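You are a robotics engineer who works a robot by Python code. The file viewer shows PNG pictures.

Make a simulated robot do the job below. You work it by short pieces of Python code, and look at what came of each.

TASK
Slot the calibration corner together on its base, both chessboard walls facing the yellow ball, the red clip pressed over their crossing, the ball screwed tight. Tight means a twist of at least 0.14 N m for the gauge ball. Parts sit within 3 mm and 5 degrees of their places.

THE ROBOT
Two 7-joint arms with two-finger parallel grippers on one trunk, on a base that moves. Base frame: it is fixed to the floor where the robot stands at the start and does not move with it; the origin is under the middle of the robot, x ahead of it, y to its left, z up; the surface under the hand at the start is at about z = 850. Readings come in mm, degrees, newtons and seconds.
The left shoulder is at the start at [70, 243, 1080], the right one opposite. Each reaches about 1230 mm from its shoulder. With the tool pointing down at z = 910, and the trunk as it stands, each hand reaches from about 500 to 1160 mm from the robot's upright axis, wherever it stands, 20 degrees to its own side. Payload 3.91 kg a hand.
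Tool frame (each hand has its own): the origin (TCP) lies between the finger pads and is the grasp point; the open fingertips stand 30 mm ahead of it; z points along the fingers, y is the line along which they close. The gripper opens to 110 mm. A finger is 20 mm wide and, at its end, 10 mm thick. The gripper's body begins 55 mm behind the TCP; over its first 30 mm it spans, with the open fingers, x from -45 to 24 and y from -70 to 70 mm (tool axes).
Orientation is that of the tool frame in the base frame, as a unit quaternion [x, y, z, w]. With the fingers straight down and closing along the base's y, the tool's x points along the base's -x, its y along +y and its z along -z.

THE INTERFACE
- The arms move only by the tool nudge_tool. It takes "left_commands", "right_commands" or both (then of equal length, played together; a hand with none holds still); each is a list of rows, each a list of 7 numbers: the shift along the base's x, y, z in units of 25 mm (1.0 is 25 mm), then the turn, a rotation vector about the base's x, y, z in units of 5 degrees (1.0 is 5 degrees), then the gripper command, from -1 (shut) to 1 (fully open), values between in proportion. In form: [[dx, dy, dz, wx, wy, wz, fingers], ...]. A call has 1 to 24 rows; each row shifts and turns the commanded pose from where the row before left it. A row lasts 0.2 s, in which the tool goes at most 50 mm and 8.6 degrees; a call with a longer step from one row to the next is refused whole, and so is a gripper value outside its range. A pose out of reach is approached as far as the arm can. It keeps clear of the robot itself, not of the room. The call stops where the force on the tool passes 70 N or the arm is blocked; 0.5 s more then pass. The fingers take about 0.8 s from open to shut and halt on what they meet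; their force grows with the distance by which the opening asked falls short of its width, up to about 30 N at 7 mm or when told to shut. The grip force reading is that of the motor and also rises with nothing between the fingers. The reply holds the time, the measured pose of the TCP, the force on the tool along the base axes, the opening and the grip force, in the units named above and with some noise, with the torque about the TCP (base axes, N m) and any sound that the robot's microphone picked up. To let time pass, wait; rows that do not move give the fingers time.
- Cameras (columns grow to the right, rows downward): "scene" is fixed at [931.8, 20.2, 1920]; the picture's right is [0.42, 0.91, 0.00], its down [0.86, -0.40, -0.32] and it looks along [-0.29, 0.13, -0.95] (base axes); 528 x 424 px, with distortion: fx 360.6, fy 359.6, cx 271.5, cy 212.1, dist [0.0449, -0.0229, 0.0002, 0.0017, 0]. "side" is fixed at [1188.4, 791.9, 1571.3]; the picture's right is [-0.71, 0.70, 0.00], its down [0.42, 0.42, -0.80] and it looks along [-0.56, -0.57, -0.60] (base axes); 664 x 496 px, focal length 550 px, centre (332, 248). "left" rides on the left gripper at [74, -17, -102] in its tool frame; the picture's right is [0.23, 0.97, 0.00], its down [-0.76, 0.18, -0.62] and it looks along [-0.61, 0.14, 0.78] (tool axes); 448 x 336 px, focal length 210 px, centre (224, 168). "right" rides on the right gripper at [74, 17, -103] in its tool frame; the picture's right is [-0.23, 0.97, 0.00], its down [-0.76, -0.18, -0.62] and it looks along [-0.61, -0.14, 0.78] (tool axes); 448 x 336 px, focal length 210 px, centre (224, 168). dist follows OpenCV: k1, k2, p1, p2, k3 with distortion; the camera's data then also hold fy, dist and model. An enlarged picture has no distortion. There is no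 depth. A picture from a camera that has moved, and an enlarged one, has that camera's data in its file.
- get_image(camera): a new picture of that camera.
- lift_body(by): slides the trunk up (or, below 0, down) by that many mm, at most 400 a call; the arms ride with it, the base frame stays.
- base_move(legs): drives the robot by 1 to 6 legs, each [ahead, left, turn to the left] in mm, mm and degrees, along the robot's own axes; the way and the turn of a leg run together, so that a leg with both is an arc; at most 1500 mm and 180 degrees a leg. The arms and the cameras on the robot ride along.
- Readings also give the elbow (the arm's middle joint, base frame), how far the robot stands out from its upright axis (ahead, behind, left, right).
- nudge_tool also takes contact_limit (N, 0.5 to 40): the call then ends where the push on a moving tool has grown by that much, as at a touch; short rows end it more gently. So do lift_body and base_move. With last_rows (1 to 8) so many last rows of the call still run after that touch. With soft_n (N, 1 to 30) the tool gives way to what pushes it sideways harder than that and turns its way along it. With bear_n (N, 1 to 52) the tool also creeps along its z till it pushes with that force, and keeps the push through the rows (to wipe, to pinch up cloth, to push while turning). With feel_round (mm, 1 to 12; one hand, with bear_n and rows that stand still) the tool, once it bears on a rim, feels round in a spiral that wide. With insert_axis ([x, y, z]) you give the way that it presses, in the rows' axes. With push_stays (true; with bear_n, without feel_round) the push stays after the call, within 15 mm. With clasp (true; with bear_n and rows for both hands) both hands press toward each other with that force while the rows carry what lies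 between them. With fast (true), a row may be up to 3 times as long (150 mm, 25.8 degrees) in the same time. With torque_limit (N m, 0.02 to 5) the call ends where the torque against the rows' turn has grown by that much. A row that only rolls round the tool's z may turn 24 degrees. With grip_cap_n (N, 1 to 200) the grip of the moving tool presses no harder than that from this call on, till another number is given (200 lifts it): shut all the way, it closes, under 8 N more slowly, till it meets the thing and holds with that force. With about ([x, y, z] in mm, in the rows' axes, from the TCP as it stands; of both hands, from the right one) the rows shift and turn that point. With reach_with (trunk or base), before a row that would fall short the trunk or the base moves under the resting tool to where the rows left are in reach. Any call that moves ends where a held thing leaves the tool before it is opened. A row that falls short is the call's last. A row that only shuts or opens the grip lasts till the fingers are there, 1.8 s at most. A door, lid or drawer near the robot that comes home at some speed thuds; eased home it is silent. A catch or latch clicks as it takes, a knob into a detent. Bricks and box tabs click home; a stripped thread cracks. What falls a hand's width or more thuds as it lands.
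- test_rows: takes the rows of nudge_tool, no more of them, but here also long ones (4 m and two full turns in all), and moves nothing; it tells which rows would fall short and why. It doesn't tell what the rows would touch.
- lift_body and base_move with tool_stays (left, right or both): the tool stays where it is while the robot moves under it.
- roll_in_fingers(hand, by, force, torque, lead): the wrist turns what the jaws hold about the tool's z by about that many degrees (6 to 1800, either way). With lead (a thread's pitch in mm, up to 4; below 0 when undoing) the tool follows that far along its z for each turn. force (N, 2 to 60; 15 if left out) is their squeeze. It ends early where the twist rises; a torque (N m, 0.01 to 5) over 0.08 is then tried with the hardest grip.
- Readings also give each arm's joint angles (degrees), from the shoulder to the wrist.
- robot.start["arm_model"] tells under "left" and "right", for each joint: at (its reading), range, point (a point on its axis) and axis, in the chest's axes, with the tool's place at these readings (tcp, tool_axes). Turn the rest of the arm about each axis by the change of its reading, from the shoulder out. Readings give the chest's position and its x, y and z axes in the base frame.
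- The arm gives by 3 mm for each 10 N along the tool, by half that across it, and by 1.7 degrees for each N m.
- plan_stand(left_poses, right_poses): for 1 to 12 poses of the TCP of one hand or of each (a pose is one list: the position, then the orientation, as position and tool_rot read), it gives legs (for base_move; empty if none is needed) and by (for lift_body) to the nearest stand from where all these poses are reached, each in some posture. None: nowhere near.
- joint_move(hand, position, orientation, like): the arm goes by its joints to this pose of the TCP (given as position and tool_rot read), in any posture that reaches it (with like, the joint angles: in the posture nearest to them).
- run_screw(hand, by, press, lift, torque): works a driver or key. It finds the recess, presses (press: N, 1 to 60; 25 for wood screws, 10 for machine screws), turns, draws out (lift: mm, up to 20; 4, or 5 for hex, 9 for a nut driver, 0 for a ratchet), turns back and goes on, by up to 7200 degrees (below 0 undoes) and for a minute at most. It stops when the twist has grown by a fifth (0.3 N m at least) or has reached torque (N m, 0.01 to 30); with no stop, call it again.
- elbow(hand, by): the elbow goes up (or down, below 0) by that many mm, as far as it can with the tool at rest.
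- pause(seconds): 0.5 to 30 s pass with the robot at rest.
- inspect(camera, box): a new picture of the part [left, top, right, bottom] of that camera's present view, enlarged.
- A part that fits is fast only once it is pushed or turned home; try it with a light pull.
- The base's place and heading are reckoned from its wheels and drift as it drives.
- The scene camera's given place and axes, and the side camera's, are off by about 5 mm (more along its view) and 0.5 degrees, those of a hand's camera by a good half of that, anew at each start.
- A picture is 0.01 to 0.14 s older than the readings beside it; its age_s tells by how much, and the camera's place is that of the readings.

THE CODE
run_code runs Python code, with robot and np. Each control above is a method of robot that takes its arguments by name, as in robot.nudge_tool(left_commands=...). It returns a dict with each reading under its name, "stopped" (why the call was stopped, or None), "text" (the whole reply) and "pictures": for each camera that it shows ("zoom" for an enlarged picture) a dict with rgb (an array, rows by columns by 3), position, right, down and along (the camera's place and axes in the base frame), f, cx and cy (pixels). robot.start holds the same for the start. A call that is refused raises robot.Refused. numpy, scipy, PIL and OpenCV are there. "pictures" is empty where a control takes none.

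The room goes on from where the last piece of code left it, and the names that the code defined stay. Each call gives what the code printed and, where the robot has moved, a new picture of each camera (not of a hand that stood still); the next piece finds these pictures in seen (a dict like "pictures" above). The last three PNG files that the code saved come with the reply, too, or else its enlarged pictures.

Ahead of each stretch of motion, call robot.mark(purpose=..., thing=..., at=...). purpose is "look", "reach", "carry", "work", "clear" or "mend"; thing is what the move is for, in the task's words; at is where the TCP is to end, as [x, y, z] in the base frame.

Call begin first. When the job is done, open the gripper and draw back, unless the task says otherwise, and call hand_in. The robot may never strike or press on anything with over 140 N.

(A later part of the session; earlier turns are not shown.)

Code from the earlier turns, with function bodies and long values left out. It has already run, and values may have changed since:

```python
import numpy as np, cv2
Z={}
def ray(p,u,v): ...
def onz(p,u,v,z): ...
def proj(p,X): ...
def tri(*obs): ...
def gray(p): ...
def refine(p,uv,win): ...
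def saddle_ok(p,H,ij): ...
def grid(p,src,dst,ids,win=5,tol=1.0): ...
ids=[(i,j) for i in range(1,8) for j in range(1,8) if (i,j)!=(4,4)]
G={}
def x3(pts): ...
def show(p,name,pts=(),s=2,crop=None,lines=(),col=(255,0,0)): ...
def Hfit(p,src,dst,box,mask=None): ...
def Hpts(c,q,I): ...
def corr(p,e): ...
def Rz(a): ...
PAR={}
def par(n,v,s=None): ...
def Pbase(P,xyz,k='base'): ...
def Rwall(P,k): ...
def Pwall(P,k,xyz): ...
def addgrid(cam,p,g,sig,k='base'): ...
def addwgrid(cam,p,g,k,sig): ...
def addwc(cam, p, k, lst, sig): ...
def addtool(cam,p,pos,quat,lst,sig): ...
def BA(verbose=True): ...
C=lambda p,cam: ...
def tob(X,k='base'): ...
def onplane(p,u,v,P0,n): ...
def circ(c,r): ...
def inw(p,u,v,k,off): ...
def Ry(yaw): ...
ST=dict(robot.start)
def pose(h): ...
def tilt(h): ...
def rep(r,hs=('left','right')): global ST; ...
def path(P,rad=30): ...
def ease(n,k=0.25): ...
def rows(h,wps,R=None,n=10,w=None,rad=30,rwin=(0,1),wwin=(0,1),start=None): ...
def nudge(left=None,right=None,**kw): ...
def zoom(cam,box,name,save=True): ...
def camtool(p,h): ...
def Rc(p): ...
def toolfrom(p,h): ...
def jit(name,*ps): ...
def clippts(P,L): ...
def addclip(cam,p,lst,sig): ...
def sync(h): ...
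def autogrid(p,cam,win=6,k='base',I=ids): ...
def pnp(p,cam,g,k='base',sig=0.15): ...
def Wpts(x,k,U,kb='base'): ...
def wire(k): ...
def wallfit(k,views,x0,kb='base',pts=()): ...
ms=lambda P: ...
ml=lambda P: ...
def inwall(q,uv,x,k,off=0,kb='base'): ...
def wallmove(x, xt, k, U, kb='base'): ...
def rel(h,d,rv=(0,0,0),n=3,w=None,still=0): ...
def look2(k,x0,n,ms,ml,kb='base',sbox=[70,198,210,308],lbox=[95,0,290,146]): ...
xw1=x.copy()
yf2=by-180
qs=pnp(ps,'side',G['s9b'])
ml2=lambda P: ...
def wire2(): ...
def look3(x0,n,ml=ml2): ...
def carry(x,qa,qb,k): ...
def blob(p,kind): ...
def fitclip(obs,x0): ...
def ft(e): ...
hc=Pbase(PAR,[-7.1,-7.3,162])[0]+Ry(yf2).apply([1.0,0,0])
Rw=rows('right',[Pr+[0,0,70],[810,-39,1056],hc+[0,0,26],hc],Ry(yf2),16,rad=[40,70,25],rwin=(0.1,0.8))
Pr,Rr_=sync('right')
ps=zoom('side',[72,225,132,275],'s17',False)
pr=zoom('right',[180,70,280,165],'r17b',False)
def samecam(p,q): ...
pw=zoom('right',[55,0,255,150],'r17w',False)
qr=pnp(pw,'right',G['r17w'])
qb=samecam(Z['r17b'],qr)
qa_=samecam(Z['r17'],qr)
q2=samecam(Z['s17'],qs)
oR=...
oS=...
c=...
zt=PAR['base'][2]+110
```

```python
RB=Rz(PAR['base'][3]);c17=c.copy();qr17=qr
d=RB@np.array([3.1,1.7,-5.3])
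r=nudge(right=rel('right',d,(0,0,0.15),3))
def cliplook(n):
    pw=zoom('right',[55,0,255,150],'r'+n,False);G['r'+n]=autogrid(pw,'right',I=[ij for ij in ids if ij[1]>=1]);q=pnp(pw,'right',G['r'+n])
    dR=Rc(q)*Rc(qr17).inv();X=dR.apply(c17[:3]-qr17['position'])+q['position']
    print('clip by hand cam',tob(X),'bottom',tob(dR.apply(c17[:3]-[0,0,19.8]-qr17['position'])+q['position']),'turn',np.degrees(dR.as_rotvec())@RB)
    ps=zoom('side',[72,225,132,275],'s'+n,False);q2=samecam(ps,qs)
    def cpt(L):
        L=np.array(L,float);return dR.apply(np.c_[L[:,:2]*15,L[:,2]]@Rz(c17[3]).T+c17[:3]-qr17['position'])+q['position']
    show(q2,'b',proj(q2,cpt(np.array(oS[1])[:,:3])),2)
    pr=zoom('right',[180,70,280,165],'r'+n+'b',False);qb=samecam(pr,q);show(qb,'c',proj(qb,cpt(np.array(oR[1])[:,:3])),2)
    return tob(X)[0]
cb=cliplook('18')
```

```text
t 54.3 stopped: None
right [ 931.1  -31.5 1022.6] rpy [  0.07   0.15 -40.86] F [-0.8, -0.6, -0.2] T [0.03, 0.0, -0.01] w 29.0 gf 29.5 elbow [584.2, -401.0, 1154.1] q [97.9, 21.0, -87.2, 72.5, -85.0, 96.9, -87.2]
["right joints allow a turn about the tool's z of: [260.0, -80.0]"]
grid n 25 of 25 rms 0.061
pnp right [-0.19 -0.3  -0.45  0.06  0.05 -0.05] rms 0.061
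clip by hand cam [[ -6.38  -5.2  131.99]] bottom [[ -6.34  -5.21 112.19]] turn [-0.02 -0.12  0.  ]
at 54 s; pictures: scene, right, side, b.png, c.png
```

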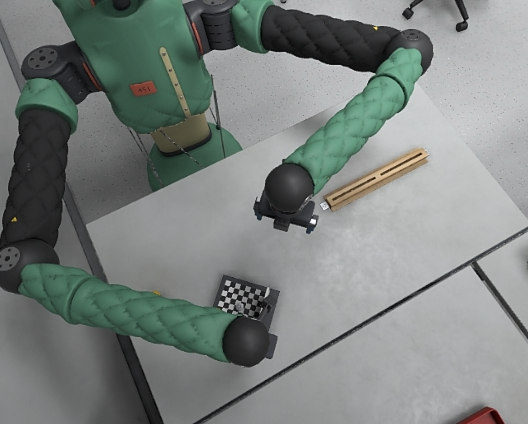

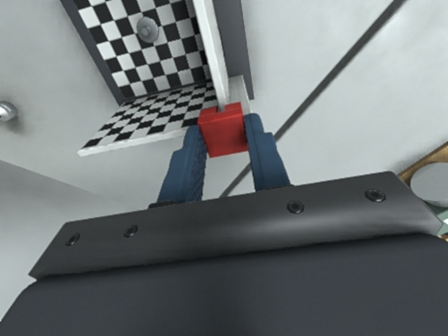

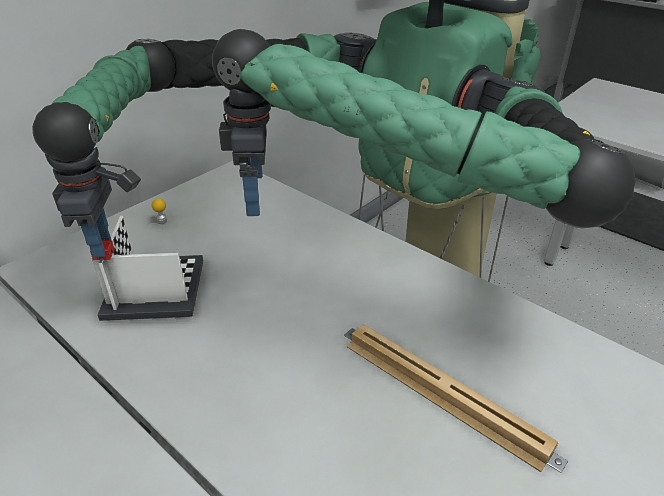

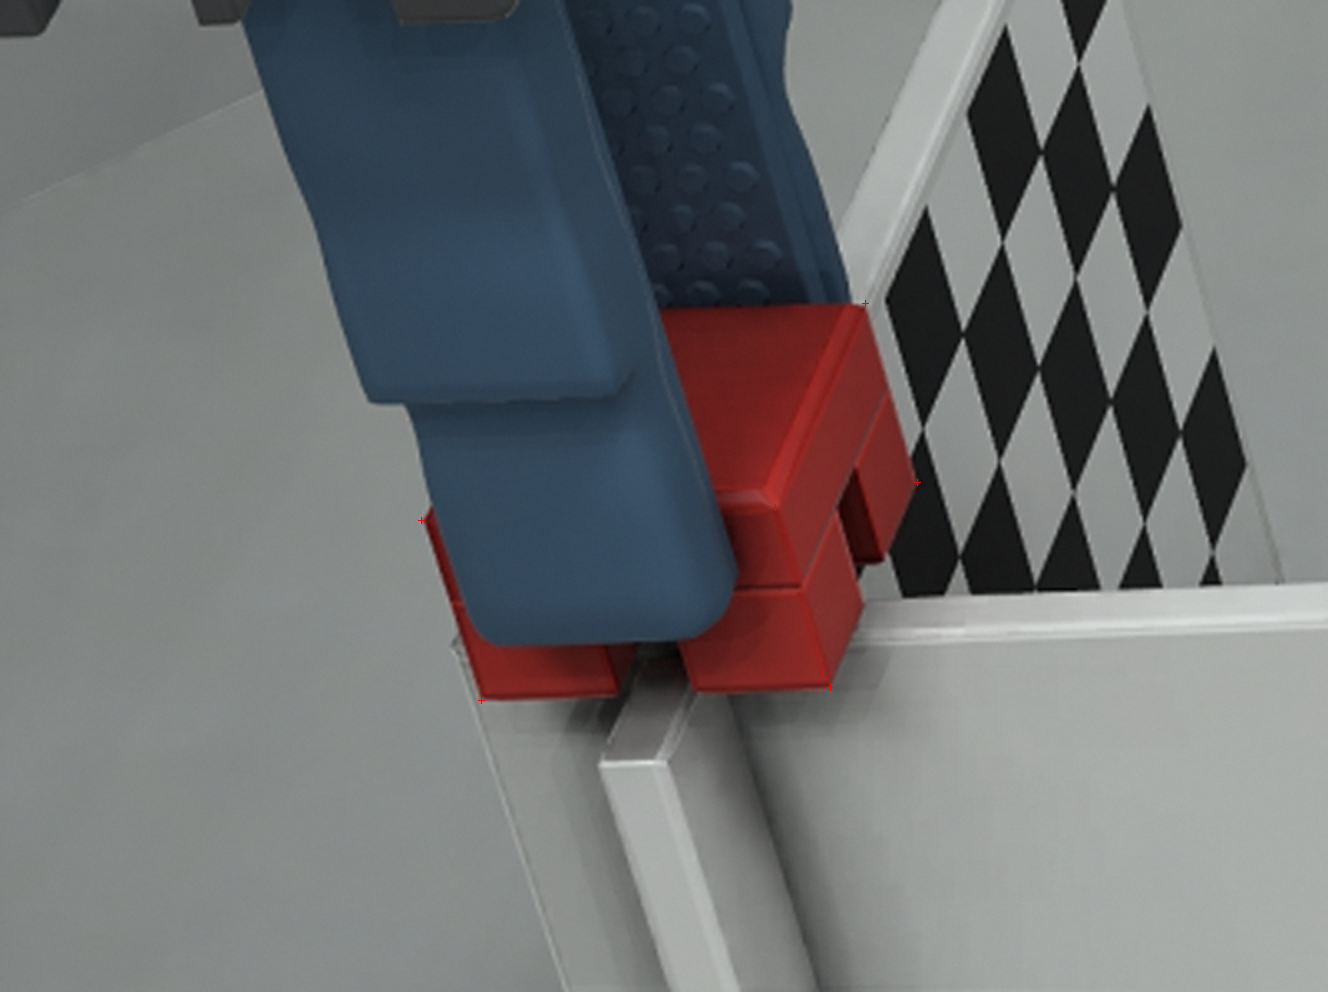

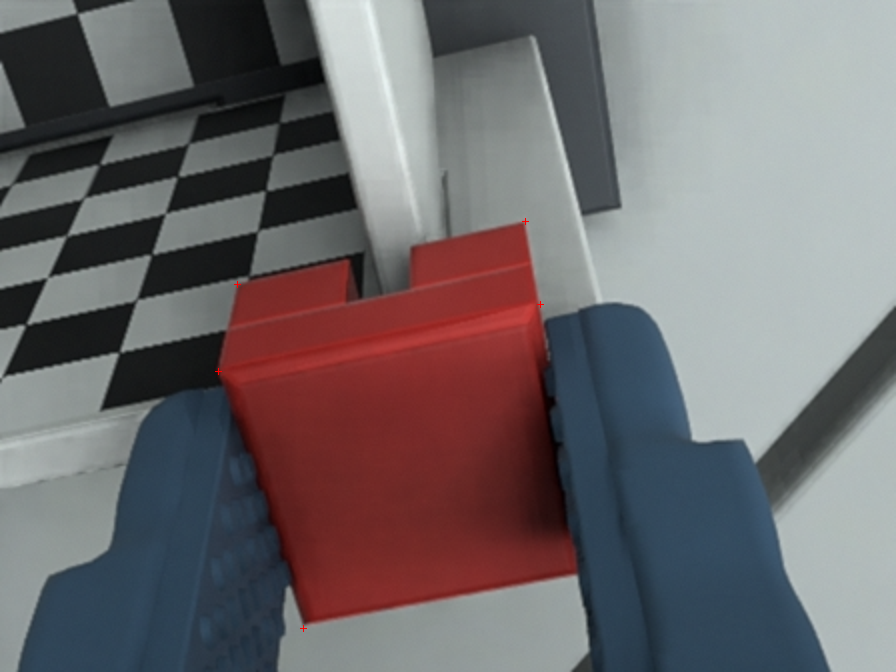

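```python
d=RB@np.array([-0.5,-2.0,-0.5])
r=nudge(right=rel('right',d,(0,0,0),2))
cb=cliplook('19')
```

```text
t 54.9 stopped: None
right [ 929.9  -29.9 1022.1] rpy [  0.11   0.04 -40.86] F [1.0, 0.4, -0.2] T [0.02, -0.02, 0.01] w 29.0 gf 30.1 elbow [585.7, -397.7, 1154.5] q [97.9, 20.8, -87.2, 72.2, -85.0, 96.9, -87.2]
["right joints allow a turn about the tool's z of: [260.0, -80.0]"]
grid n 26 of 26 rms 0.06
pnp right [-1.51  0.5   0.91  0.02  0.02 -0.03] rms 0.06
clip by hand cam [[ -5.6   -7.43 131.38]] bottom [[ -5.6   -7.44 111.58]] turn [-0.03  0.01  0.04]
at 55 s; pictures: scene, side, b.png, c.png
```

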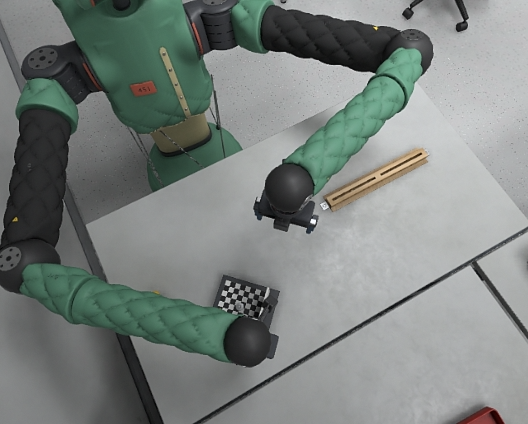

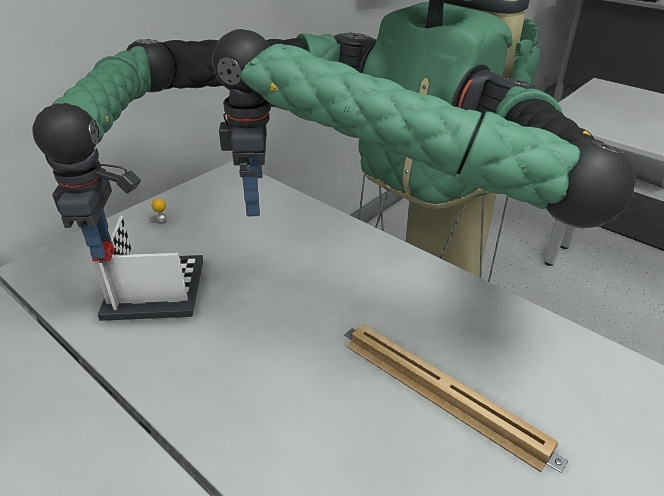

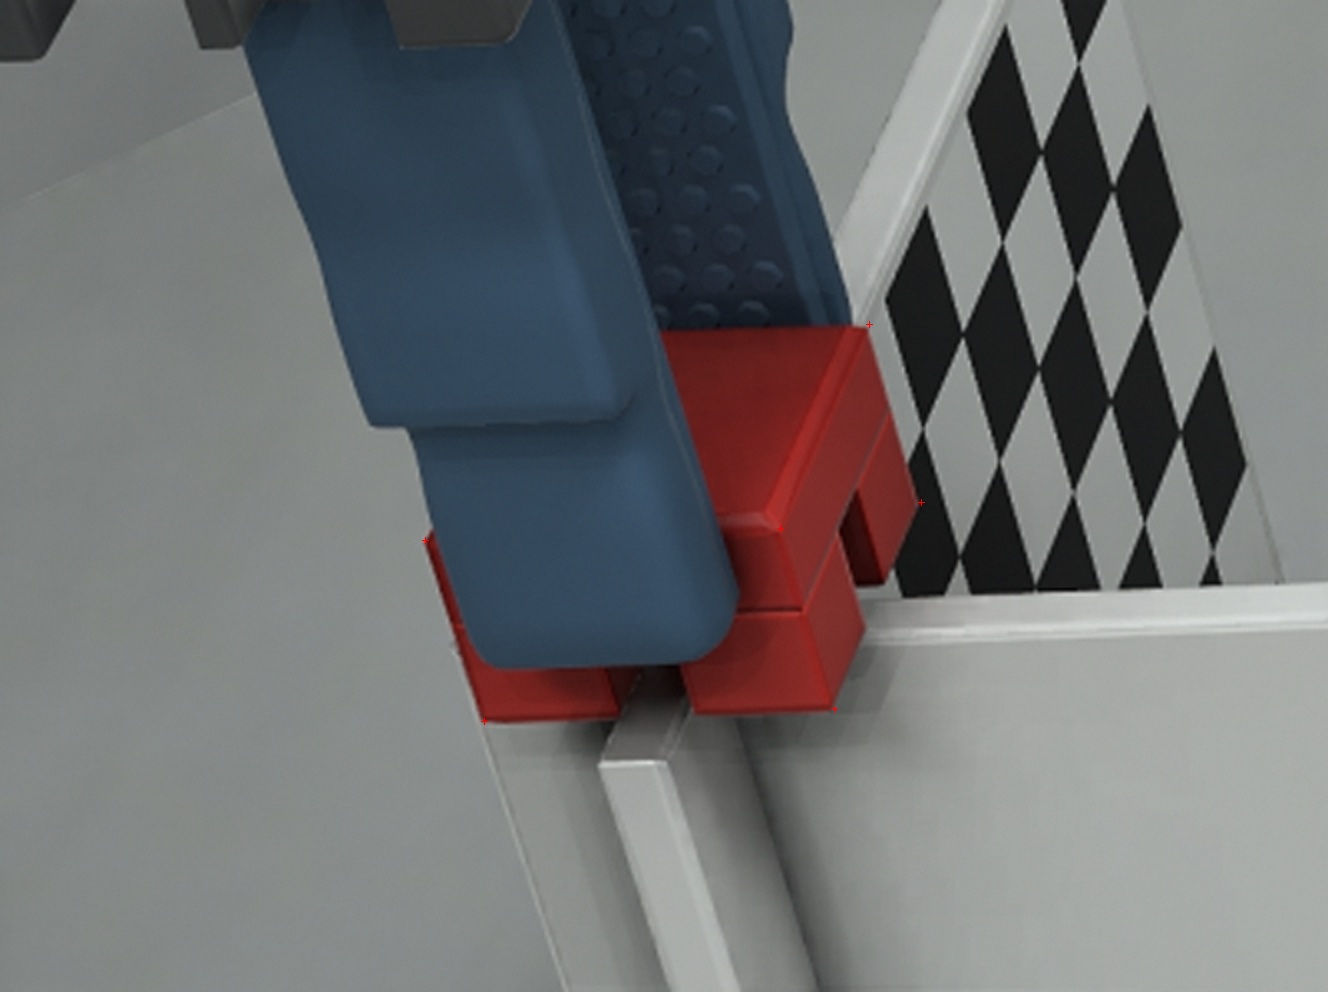

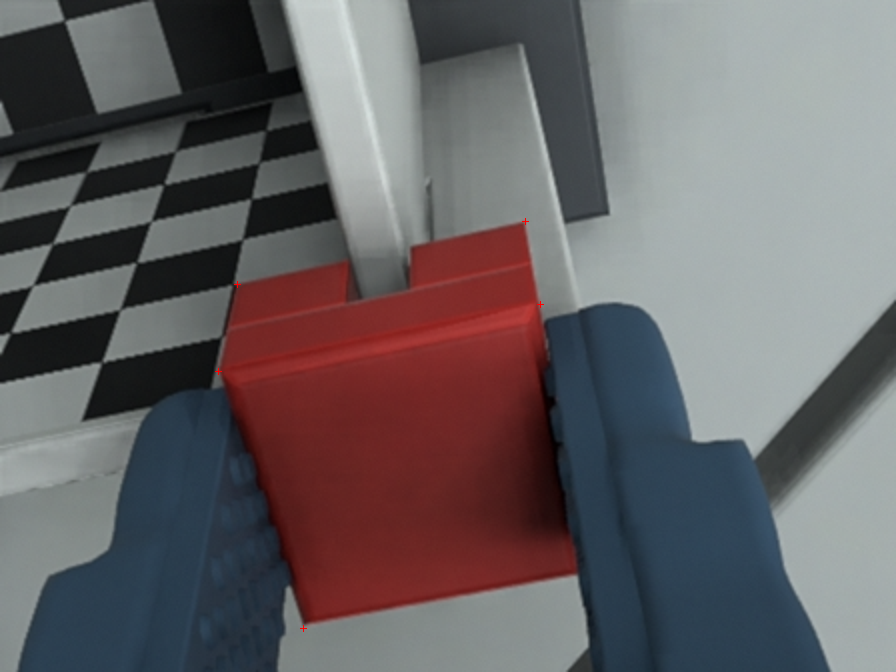

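```python
robot.mark(purpose='work',thing='press the red clip over the crossing',at=[931,-32,1009.5])
d=RB@np.array([-1.15,0.05,-0.3])
Rw=rel('right',d,(0,0,0),1)+[[0,0,-1/25,0,0,0,-1]]*2+[[0,0,-1.5/25,0,0,0,-1]]*8
r=nudge(right=Rw,contact_limit=6)
cb=cliplook('20')
```

```text
t 57.5 stopped: None
right [ 930.8  -31.9 1010.7] rpy [  0.32   0.12 -40.96] F [0.4, -1.0, 3.2] T [0.04, 0.05, 0.02] w 29.0 gf 30.1 elbow [586.7, -401.5, 1148.5] q [97.2, 21.0, -87.4, 72.5, -85.4, 96.2, -87.3]
["right joints allow a turn about the tool's z of: [260.0, -80.0]", 'heard: snap']
grid n 24 of 24 rms 0.063
pnp right [ 0.18 -1.07  1.29  0.06 -0.01  0.04] rms 0.065
clip by hand cam [[ -6.96  -6.39 119.4 ]] bottom [[-6.94 -6.42 99.6 ]] turn [-0.1  -0.07  0.02]
at 58 s; pictures: scene, right, side, b.png, c.png
```

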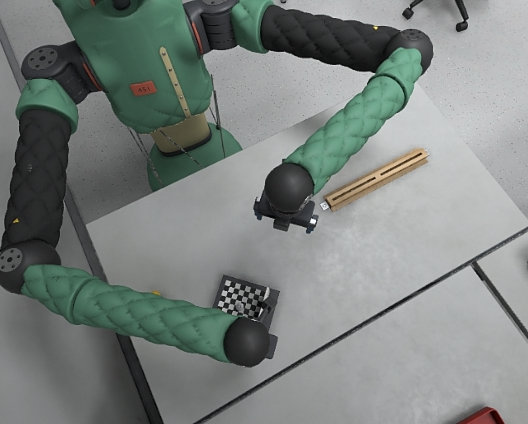

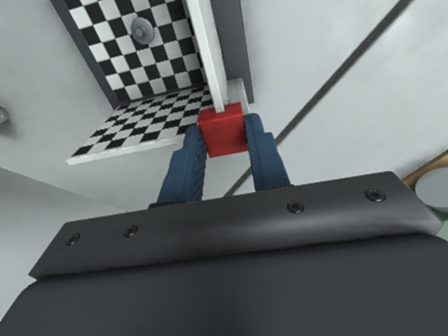

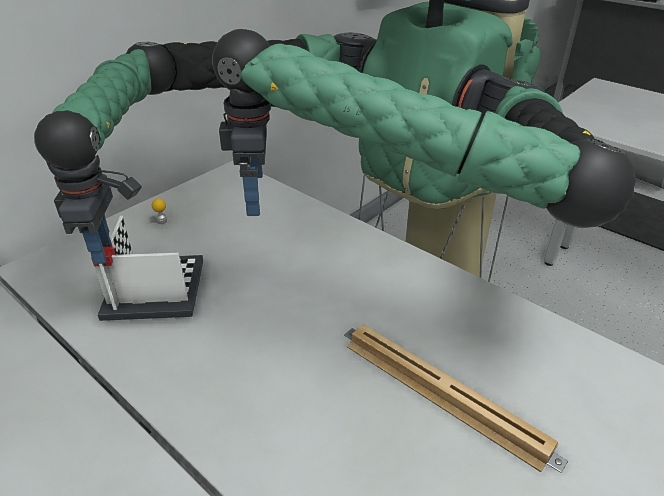

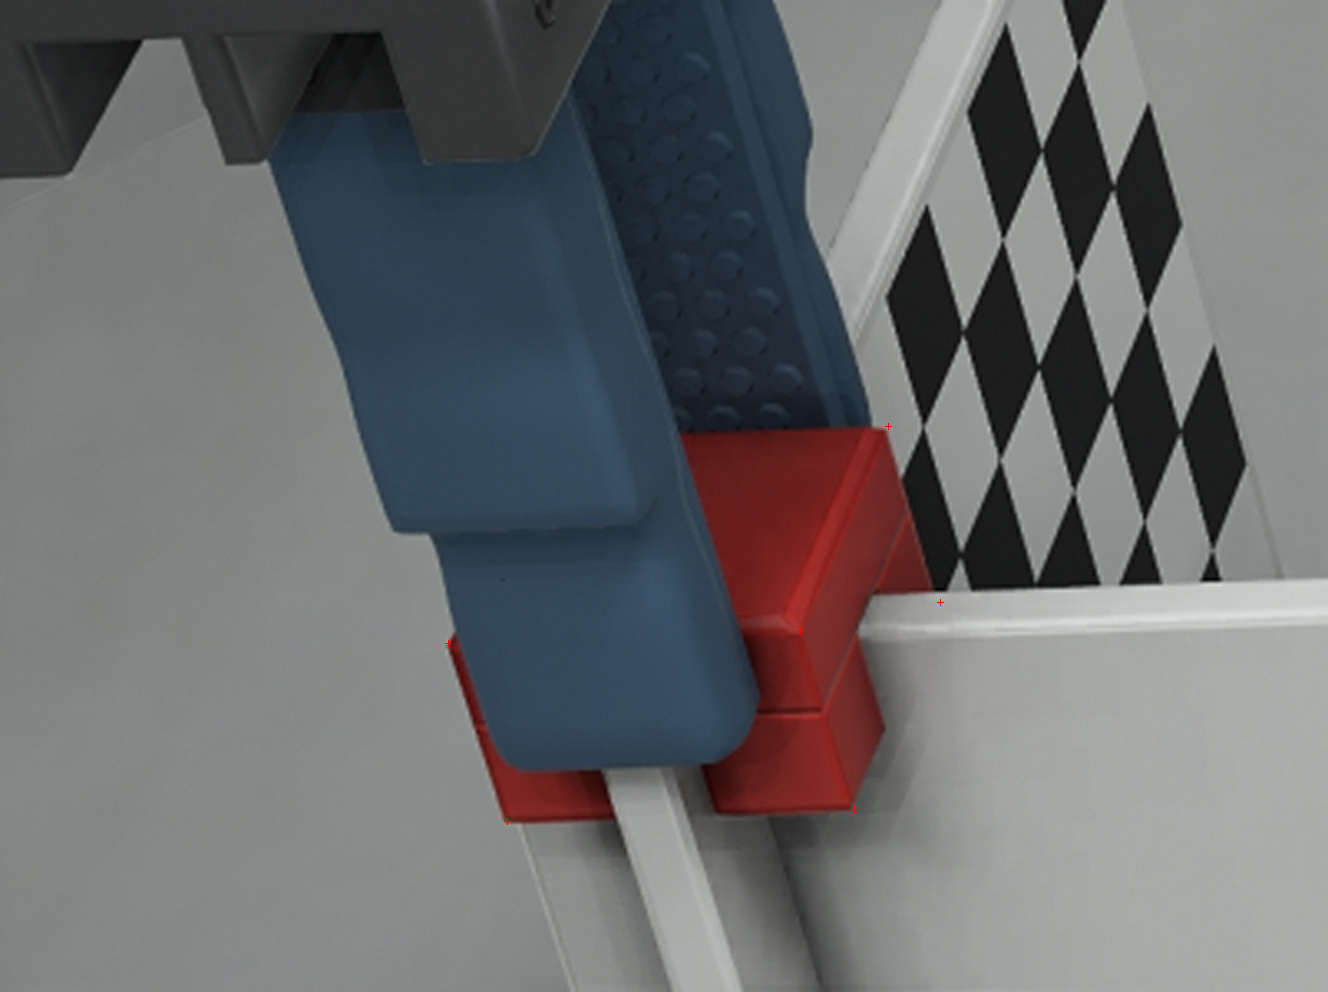

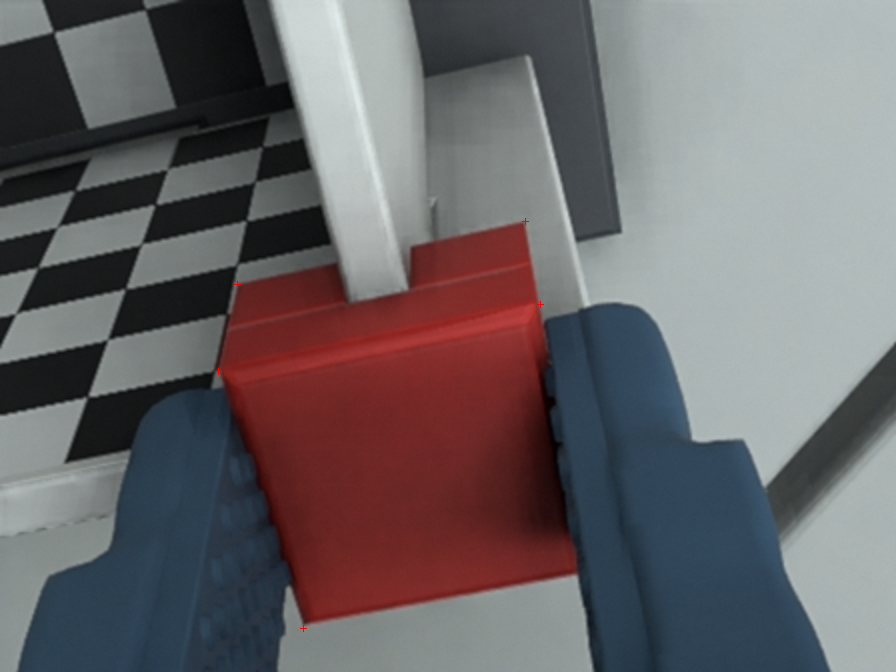

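```python
r=nudge(right=[[0,0,-1.5/25,0,0,0,-1]]*6,contact_limit=15)
cb=cliplook('21')
```

```text
t 59.4 stopped: stopped in row 6 (right hand): the force on the tool changed by as much as was asked; the commanded pose now lies on the row's line, as far along as the tool got
right [ 933.1  -31.8 1010.1] rpy [ -0.04   0.11 -40.86] F [0.3, 0.6, 2.0] T [-0.02, 0.06, 0.0] w 29.0 gf 30.3 elbow [583.9, -401.6, 1147.7] q [97.2, 20.8, -87.5, 72.1, -85.5, 96.4, -87.4]
["right joints allow a turn about the tool's z of: [260.0, -80.0]", "stopped in row 6 (right hand): the force on the tool changed by as much as was asked; the commanded pose now lies on the row's line, as far along as the tool got"]
grid n 24 of 24 rms 0.051
pnp right [-0.46 -0.14  0.61  0.04 -0.02 -0.07] rms 0.053
clip by hand cam [[ -7.46  -8.1  119.38]] bottom [[-7.43 -8.04 99.58]] turn [ 0.17 -0.07  0.07]
at 59 s; pictures: scene, side, b.png, c.png
```

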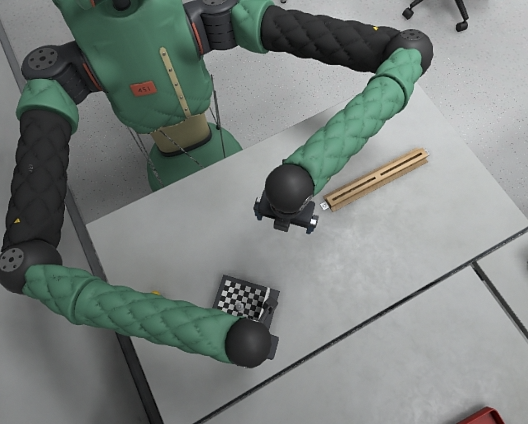

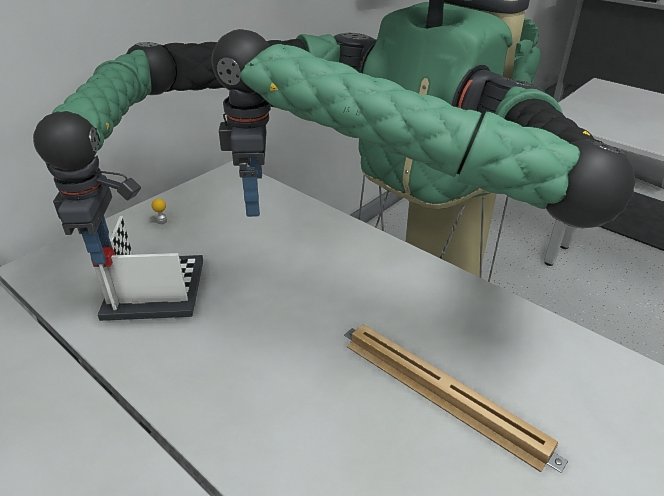

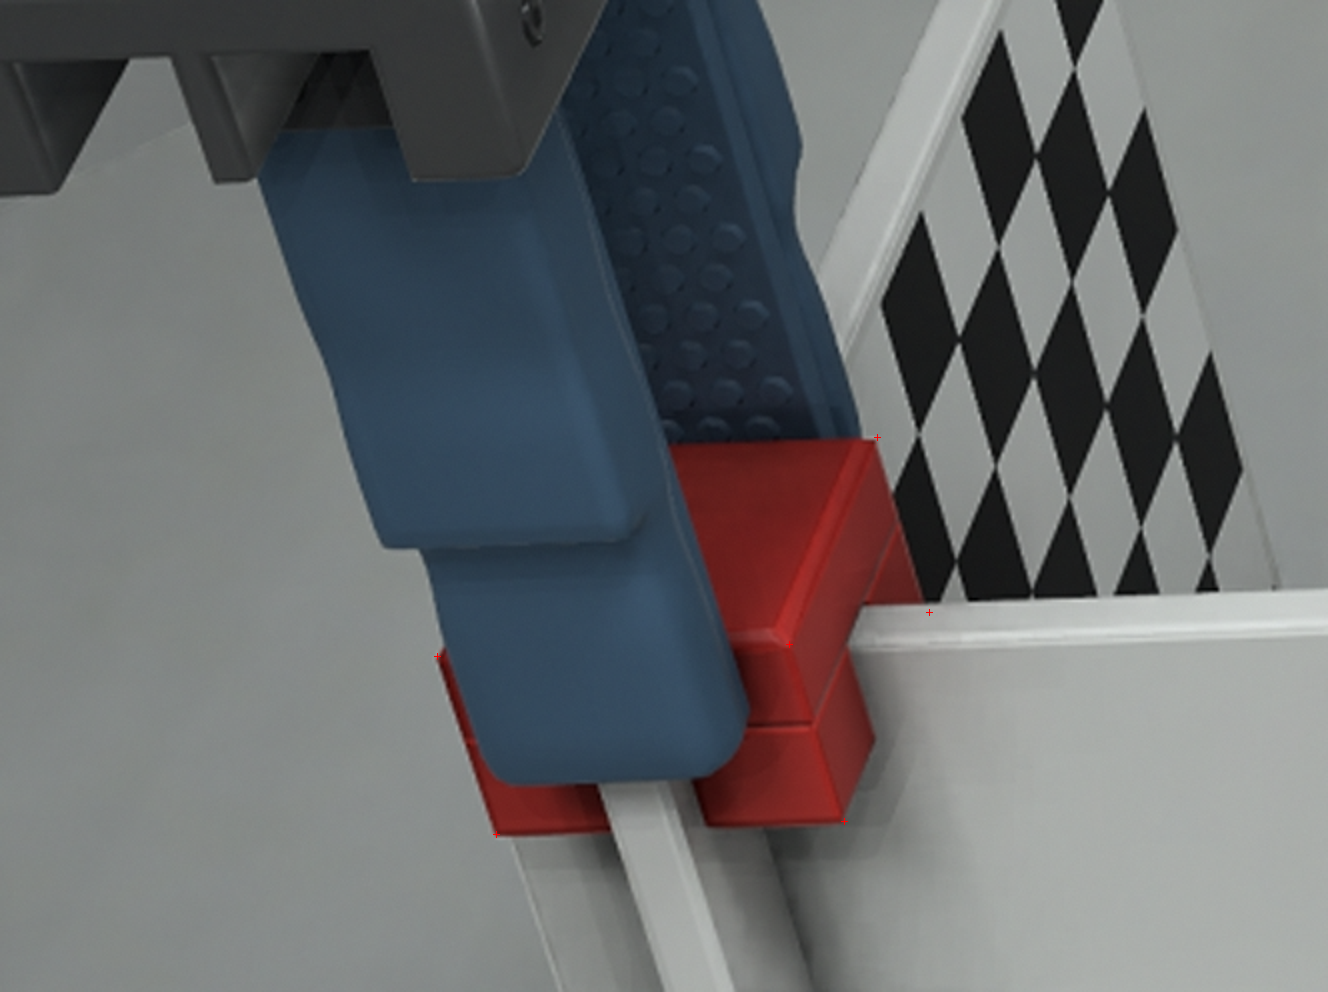

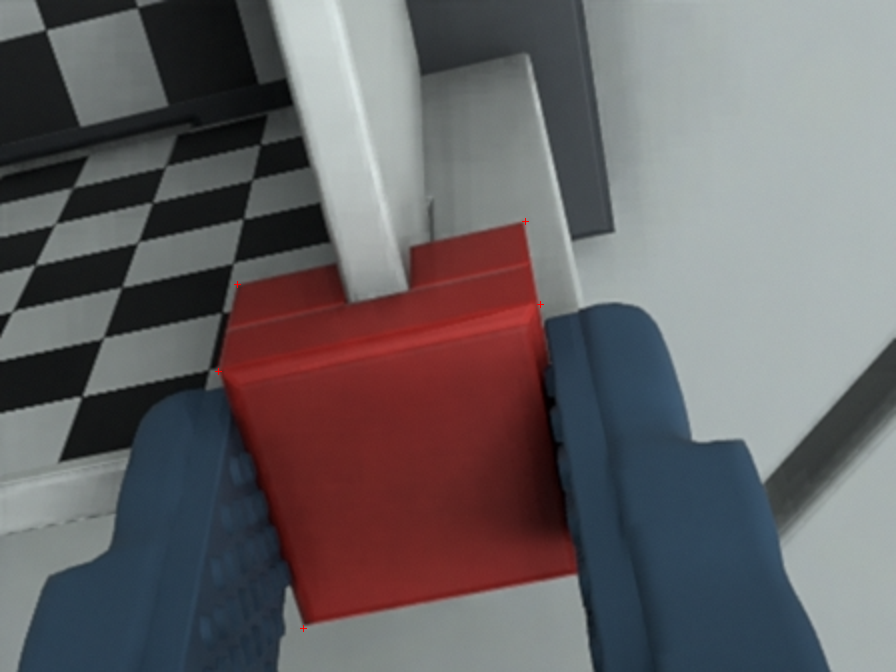

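```python
robot.mark(purpose='work',thing='light pull on the red clip',at=[932,-32,1012])
r=nudge(right=[[0,0,1/25,0,0,0,-1]]*3+[[0,0,0,0,0,0,-1]]*2)
cb=cliplook('22')
```

```text
t 60.5 stopped: None
right [ 932.6  -32.2 1012.4] rpy [  0.11   0.04 -40.86] F [-0.3, 1.1, -2.4] T [0.04, 0.01, 0.0] w 29.0 gf 29.5 elbow [584.4, -400.7, 1150.1] q [97.2, 20.9, -87.4, 72.4, -85.5, 96.3, -87.3]
["right joints allow a turn about the tool's z of: [260.0, -80.0]"]
grid n 25 of 25 rms 0.055
pnp right [-0.34 -0.36  0.47 -0.01  0.1   0.02] rms 0.056
clip by hand cam [[ -7.33  -7.35 120.12]] bottom [[ -7.31  -7.36 100.32]] turn [-0.02 -0.05  0.03]
at 61 s; pictures: scene, side, b.png, c.png
```

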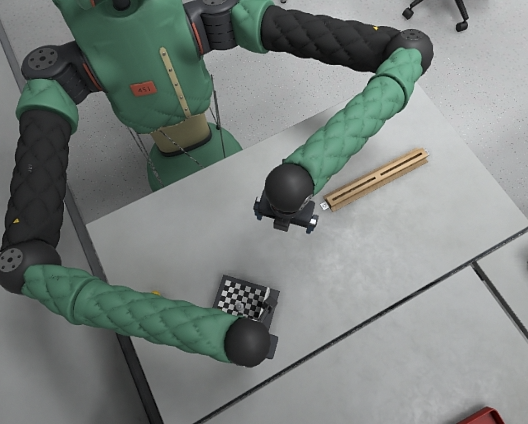

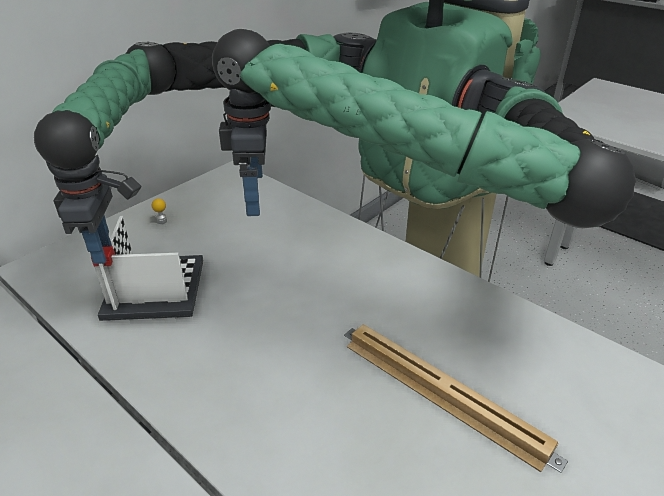

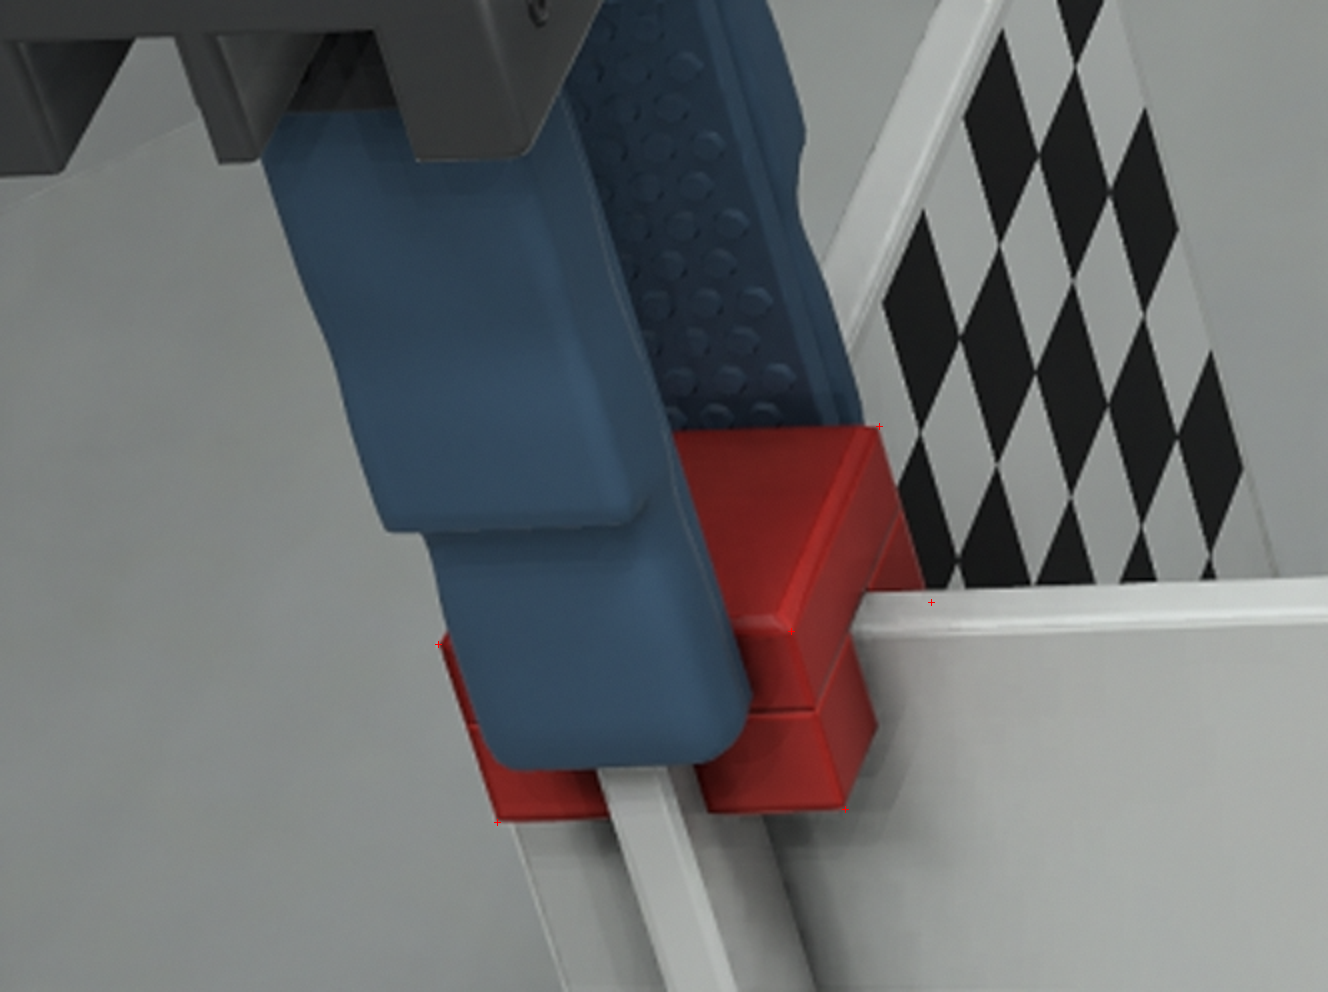

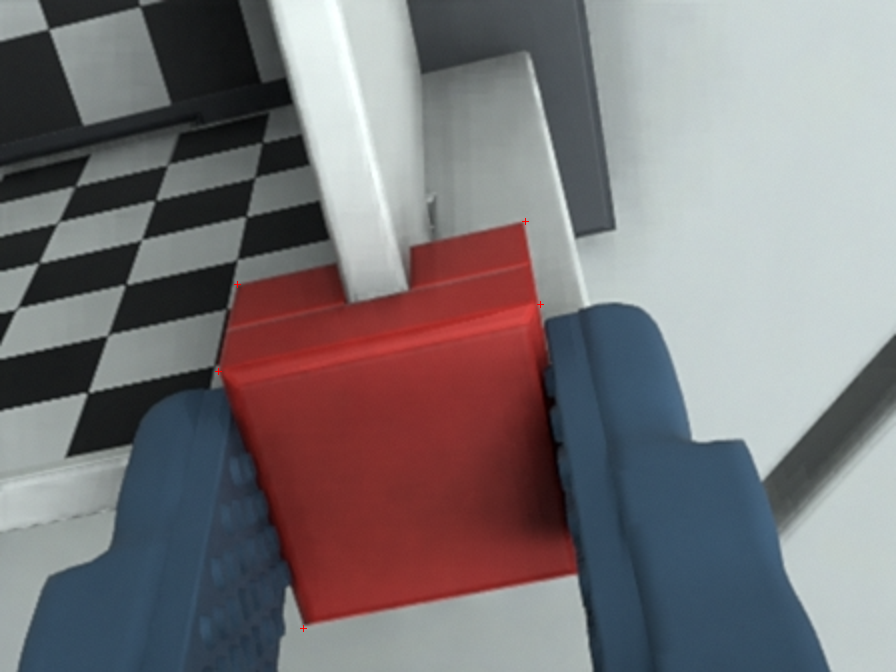

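```python
robot.mark(purpose='clear',thing='red clip',at=[932,-32,1040])
r=nudge(right=[[0,0,-2/25,0,0,0,-1],[0,0,-2/25,0,0,0,-1],[0,0,0,0,0,0,50/55-1]])
Pr,Rr_=sync('right');print(Pr)
pb=zoom('side',[140,192,182,228],'s23b',False);print('ball',blob(pb,'y'))
b1=blob(Z['sc_ball'],'y');b2=blob(pb,'y')
B,e=tri((C(Z['sc_ball'],'scene'),*b1[:2]),(C(pb,'side'),*b2[:2]));print(B,e)
gb=B+[0,0,19];byaw=4
robot.mark(purpose='reach',thing='yellow ball',at=gb.tolist())
Rw=rows('right',[Pr+[0,0,38],[775,-185,1045],gb+[0,0,75],gb+[0,0,42]],Ry(byaw),15,w=60,rad=[20,50,25],rwin=(0.1,0.85))
print(robot.test_rows(right_commands=Rw)['text'])
r=nudge(right=Rw)
Pr,Rr_=sync('right');print(Pr,tilt('right'))
pr=zoom('right',[160,50,300,170],'r23',False);q=C(pr,'right')
show(q,'a',proj(q,B),2.5,lines=[proj(q,circ([B[0],B[1],849.8],11))])
p=zoom('scene',[195,255,295,355],'c23',False);show(p,'b',s=2)
p=zoom('side',[80,205,215,325],'s23',False);show(p,'c',s=2)
```

```text
t 61.4 stopped: None
right [ 932.   -32.6 1008. ] rpy [  0.11   0.04 -40.96] F [0.2, 0.9, 2.8] T [-0.08, 0.04, -0.01] w 49.7 gf 0.1 elbow [584.1, -402.7, 1146.2] q [97.1, 21.1, -87.4, 72.6, -85.6, 96.2, -87.2]
["right joints allow a turn about the tool's z of: [260.0, -80.0]"]
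[ 931.18  -33.34 1008.33]
ball [300.8  184.13  98.55]
[ 717.04 -240.84  893.89] [0.5, 0.5]
every row is in reach
t 64.2 stopped: stopped in row 12 (right hand): the arm was blocked (forearm on something outside); the commanded pose is now the measured one
right [ 756.3 -202.3 1024. ] rpy [ 0.11  0.23 -2.29] F [0.0, -0.1, 0.5] T [-0.03, 0.02, 0.02] w 59.0 gf 0.1 elbow [464.0, -610.2, 1133.1] q [96.4, 46.6, -83.4, 105.5, -82.9, 99.2, -118.1]
["right joints allow a turn about the tool's z of: [290.0, -50.0]", 'the right forearm leant on something, up to 31 N', 'stops so far: 1', 'stopped in row 12 (right hand): the arm was blocked (forearm on something outside); the commanded pose is now the measured one']
[ 756.06 -202.49 1023.32] [ 0.15  0.02 -2.2 ]
at 64 s; pictures: scene, right, side, a.png, b.png, c.png
```

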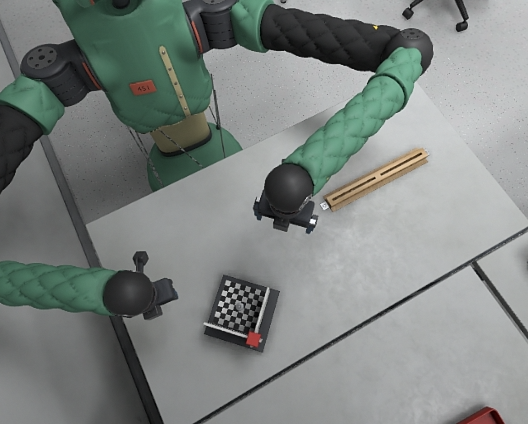

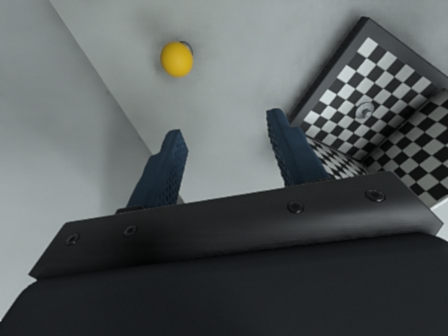

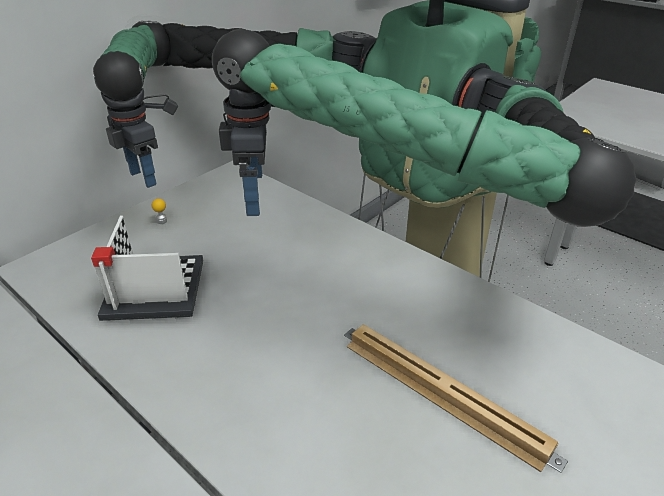

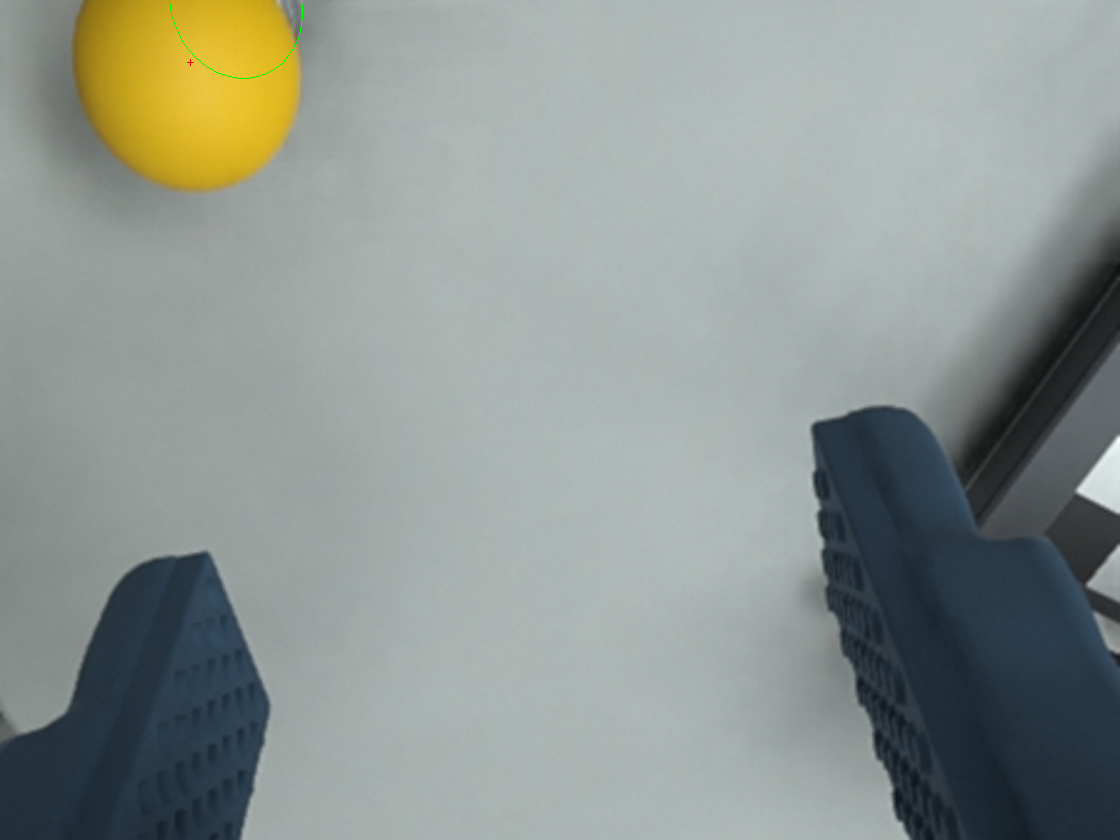

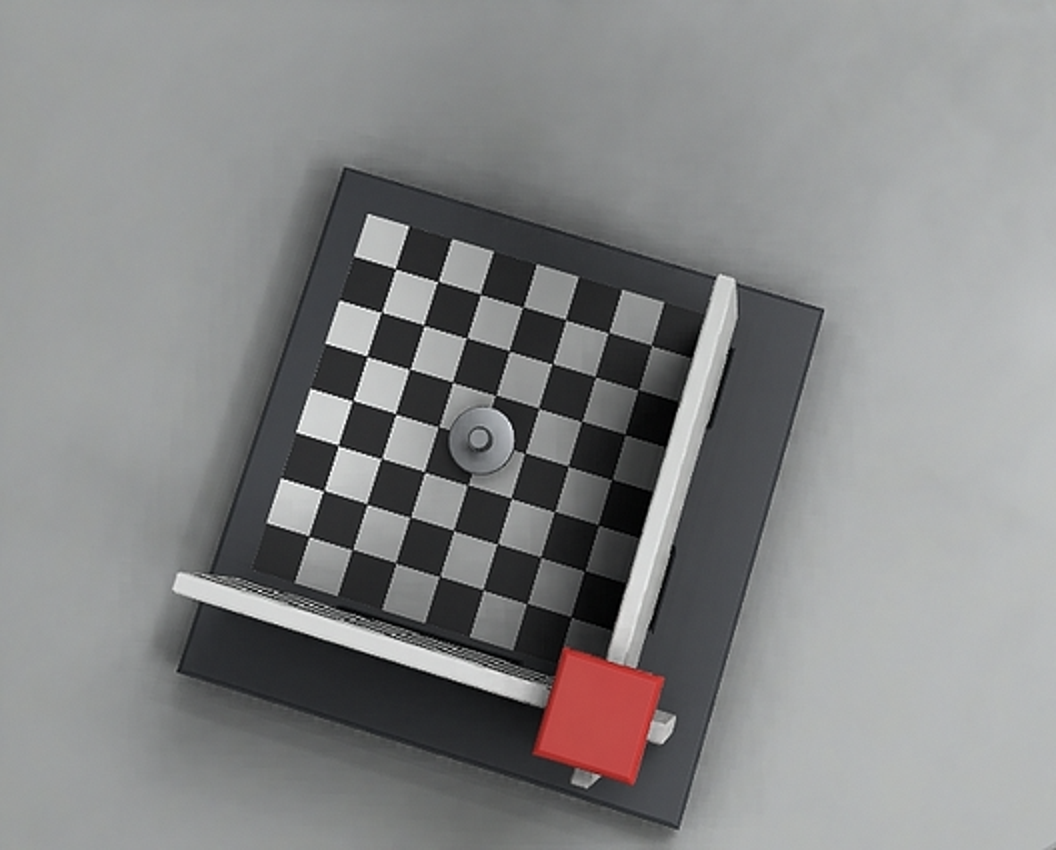

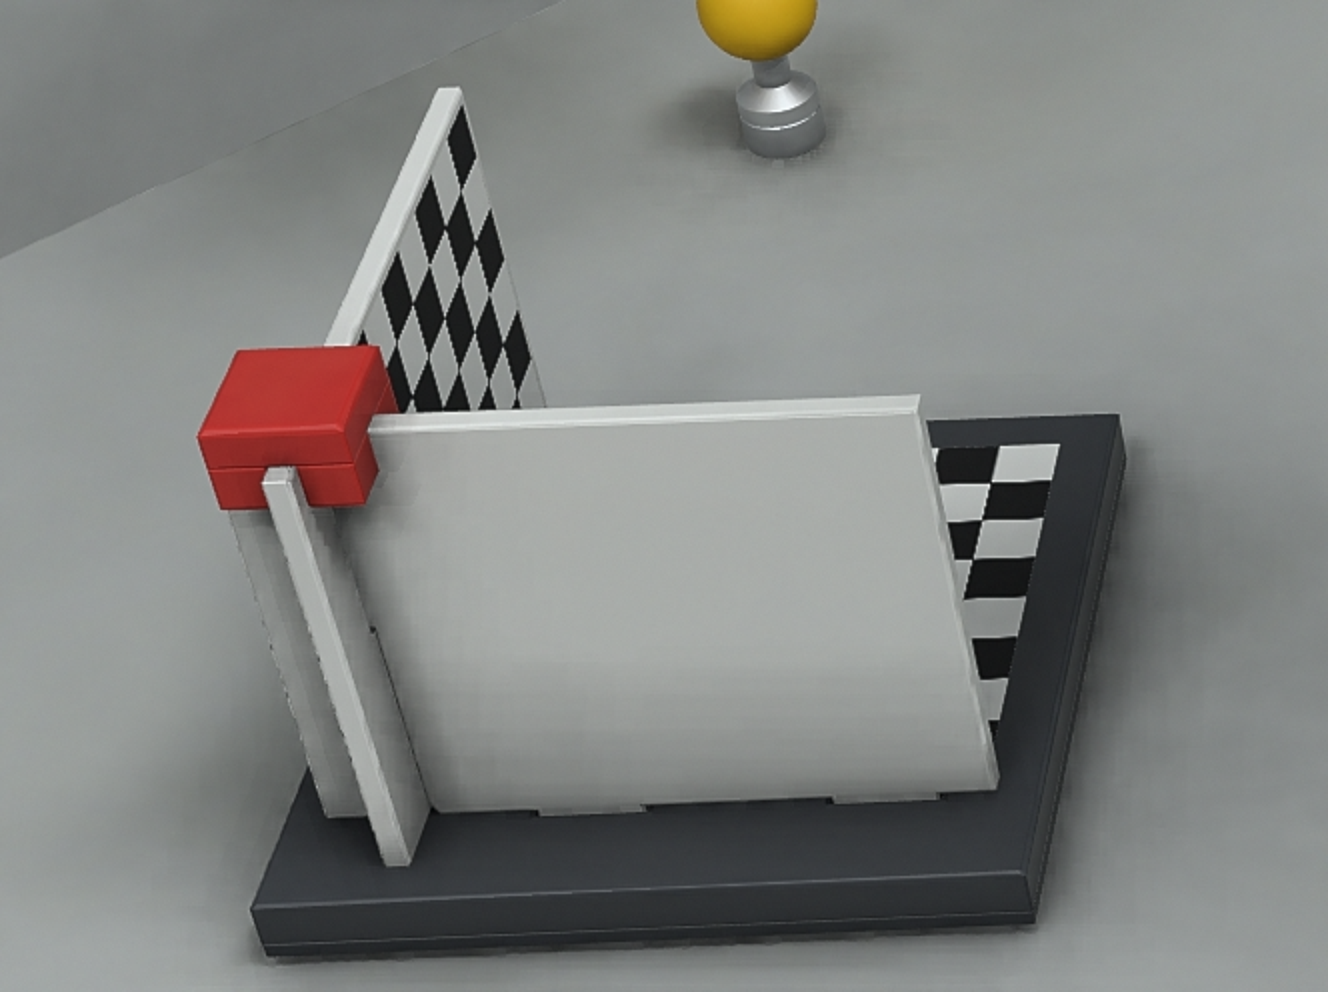

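```python
print(ST['stands out'],ST['robot x, y, heading'],ST['chest position'])
p=zoom('scene',[0,0,264,212],'c24',False);show(p,'a',s=2)
p=zoom('scene',[0,212,264,424],'c24b',False);show(p,'b',s=2)
p=zoom('side',[0,0,260,200],'s24',False);show(p,'c',s=2)
```

```text
[816.0, 270.0, 660.0, 694.0] [0.8, -3.3, -0.0] [11.4, 0.6, 1084.2]
at 64 s; pictures: a.png, b.png, c.png
```

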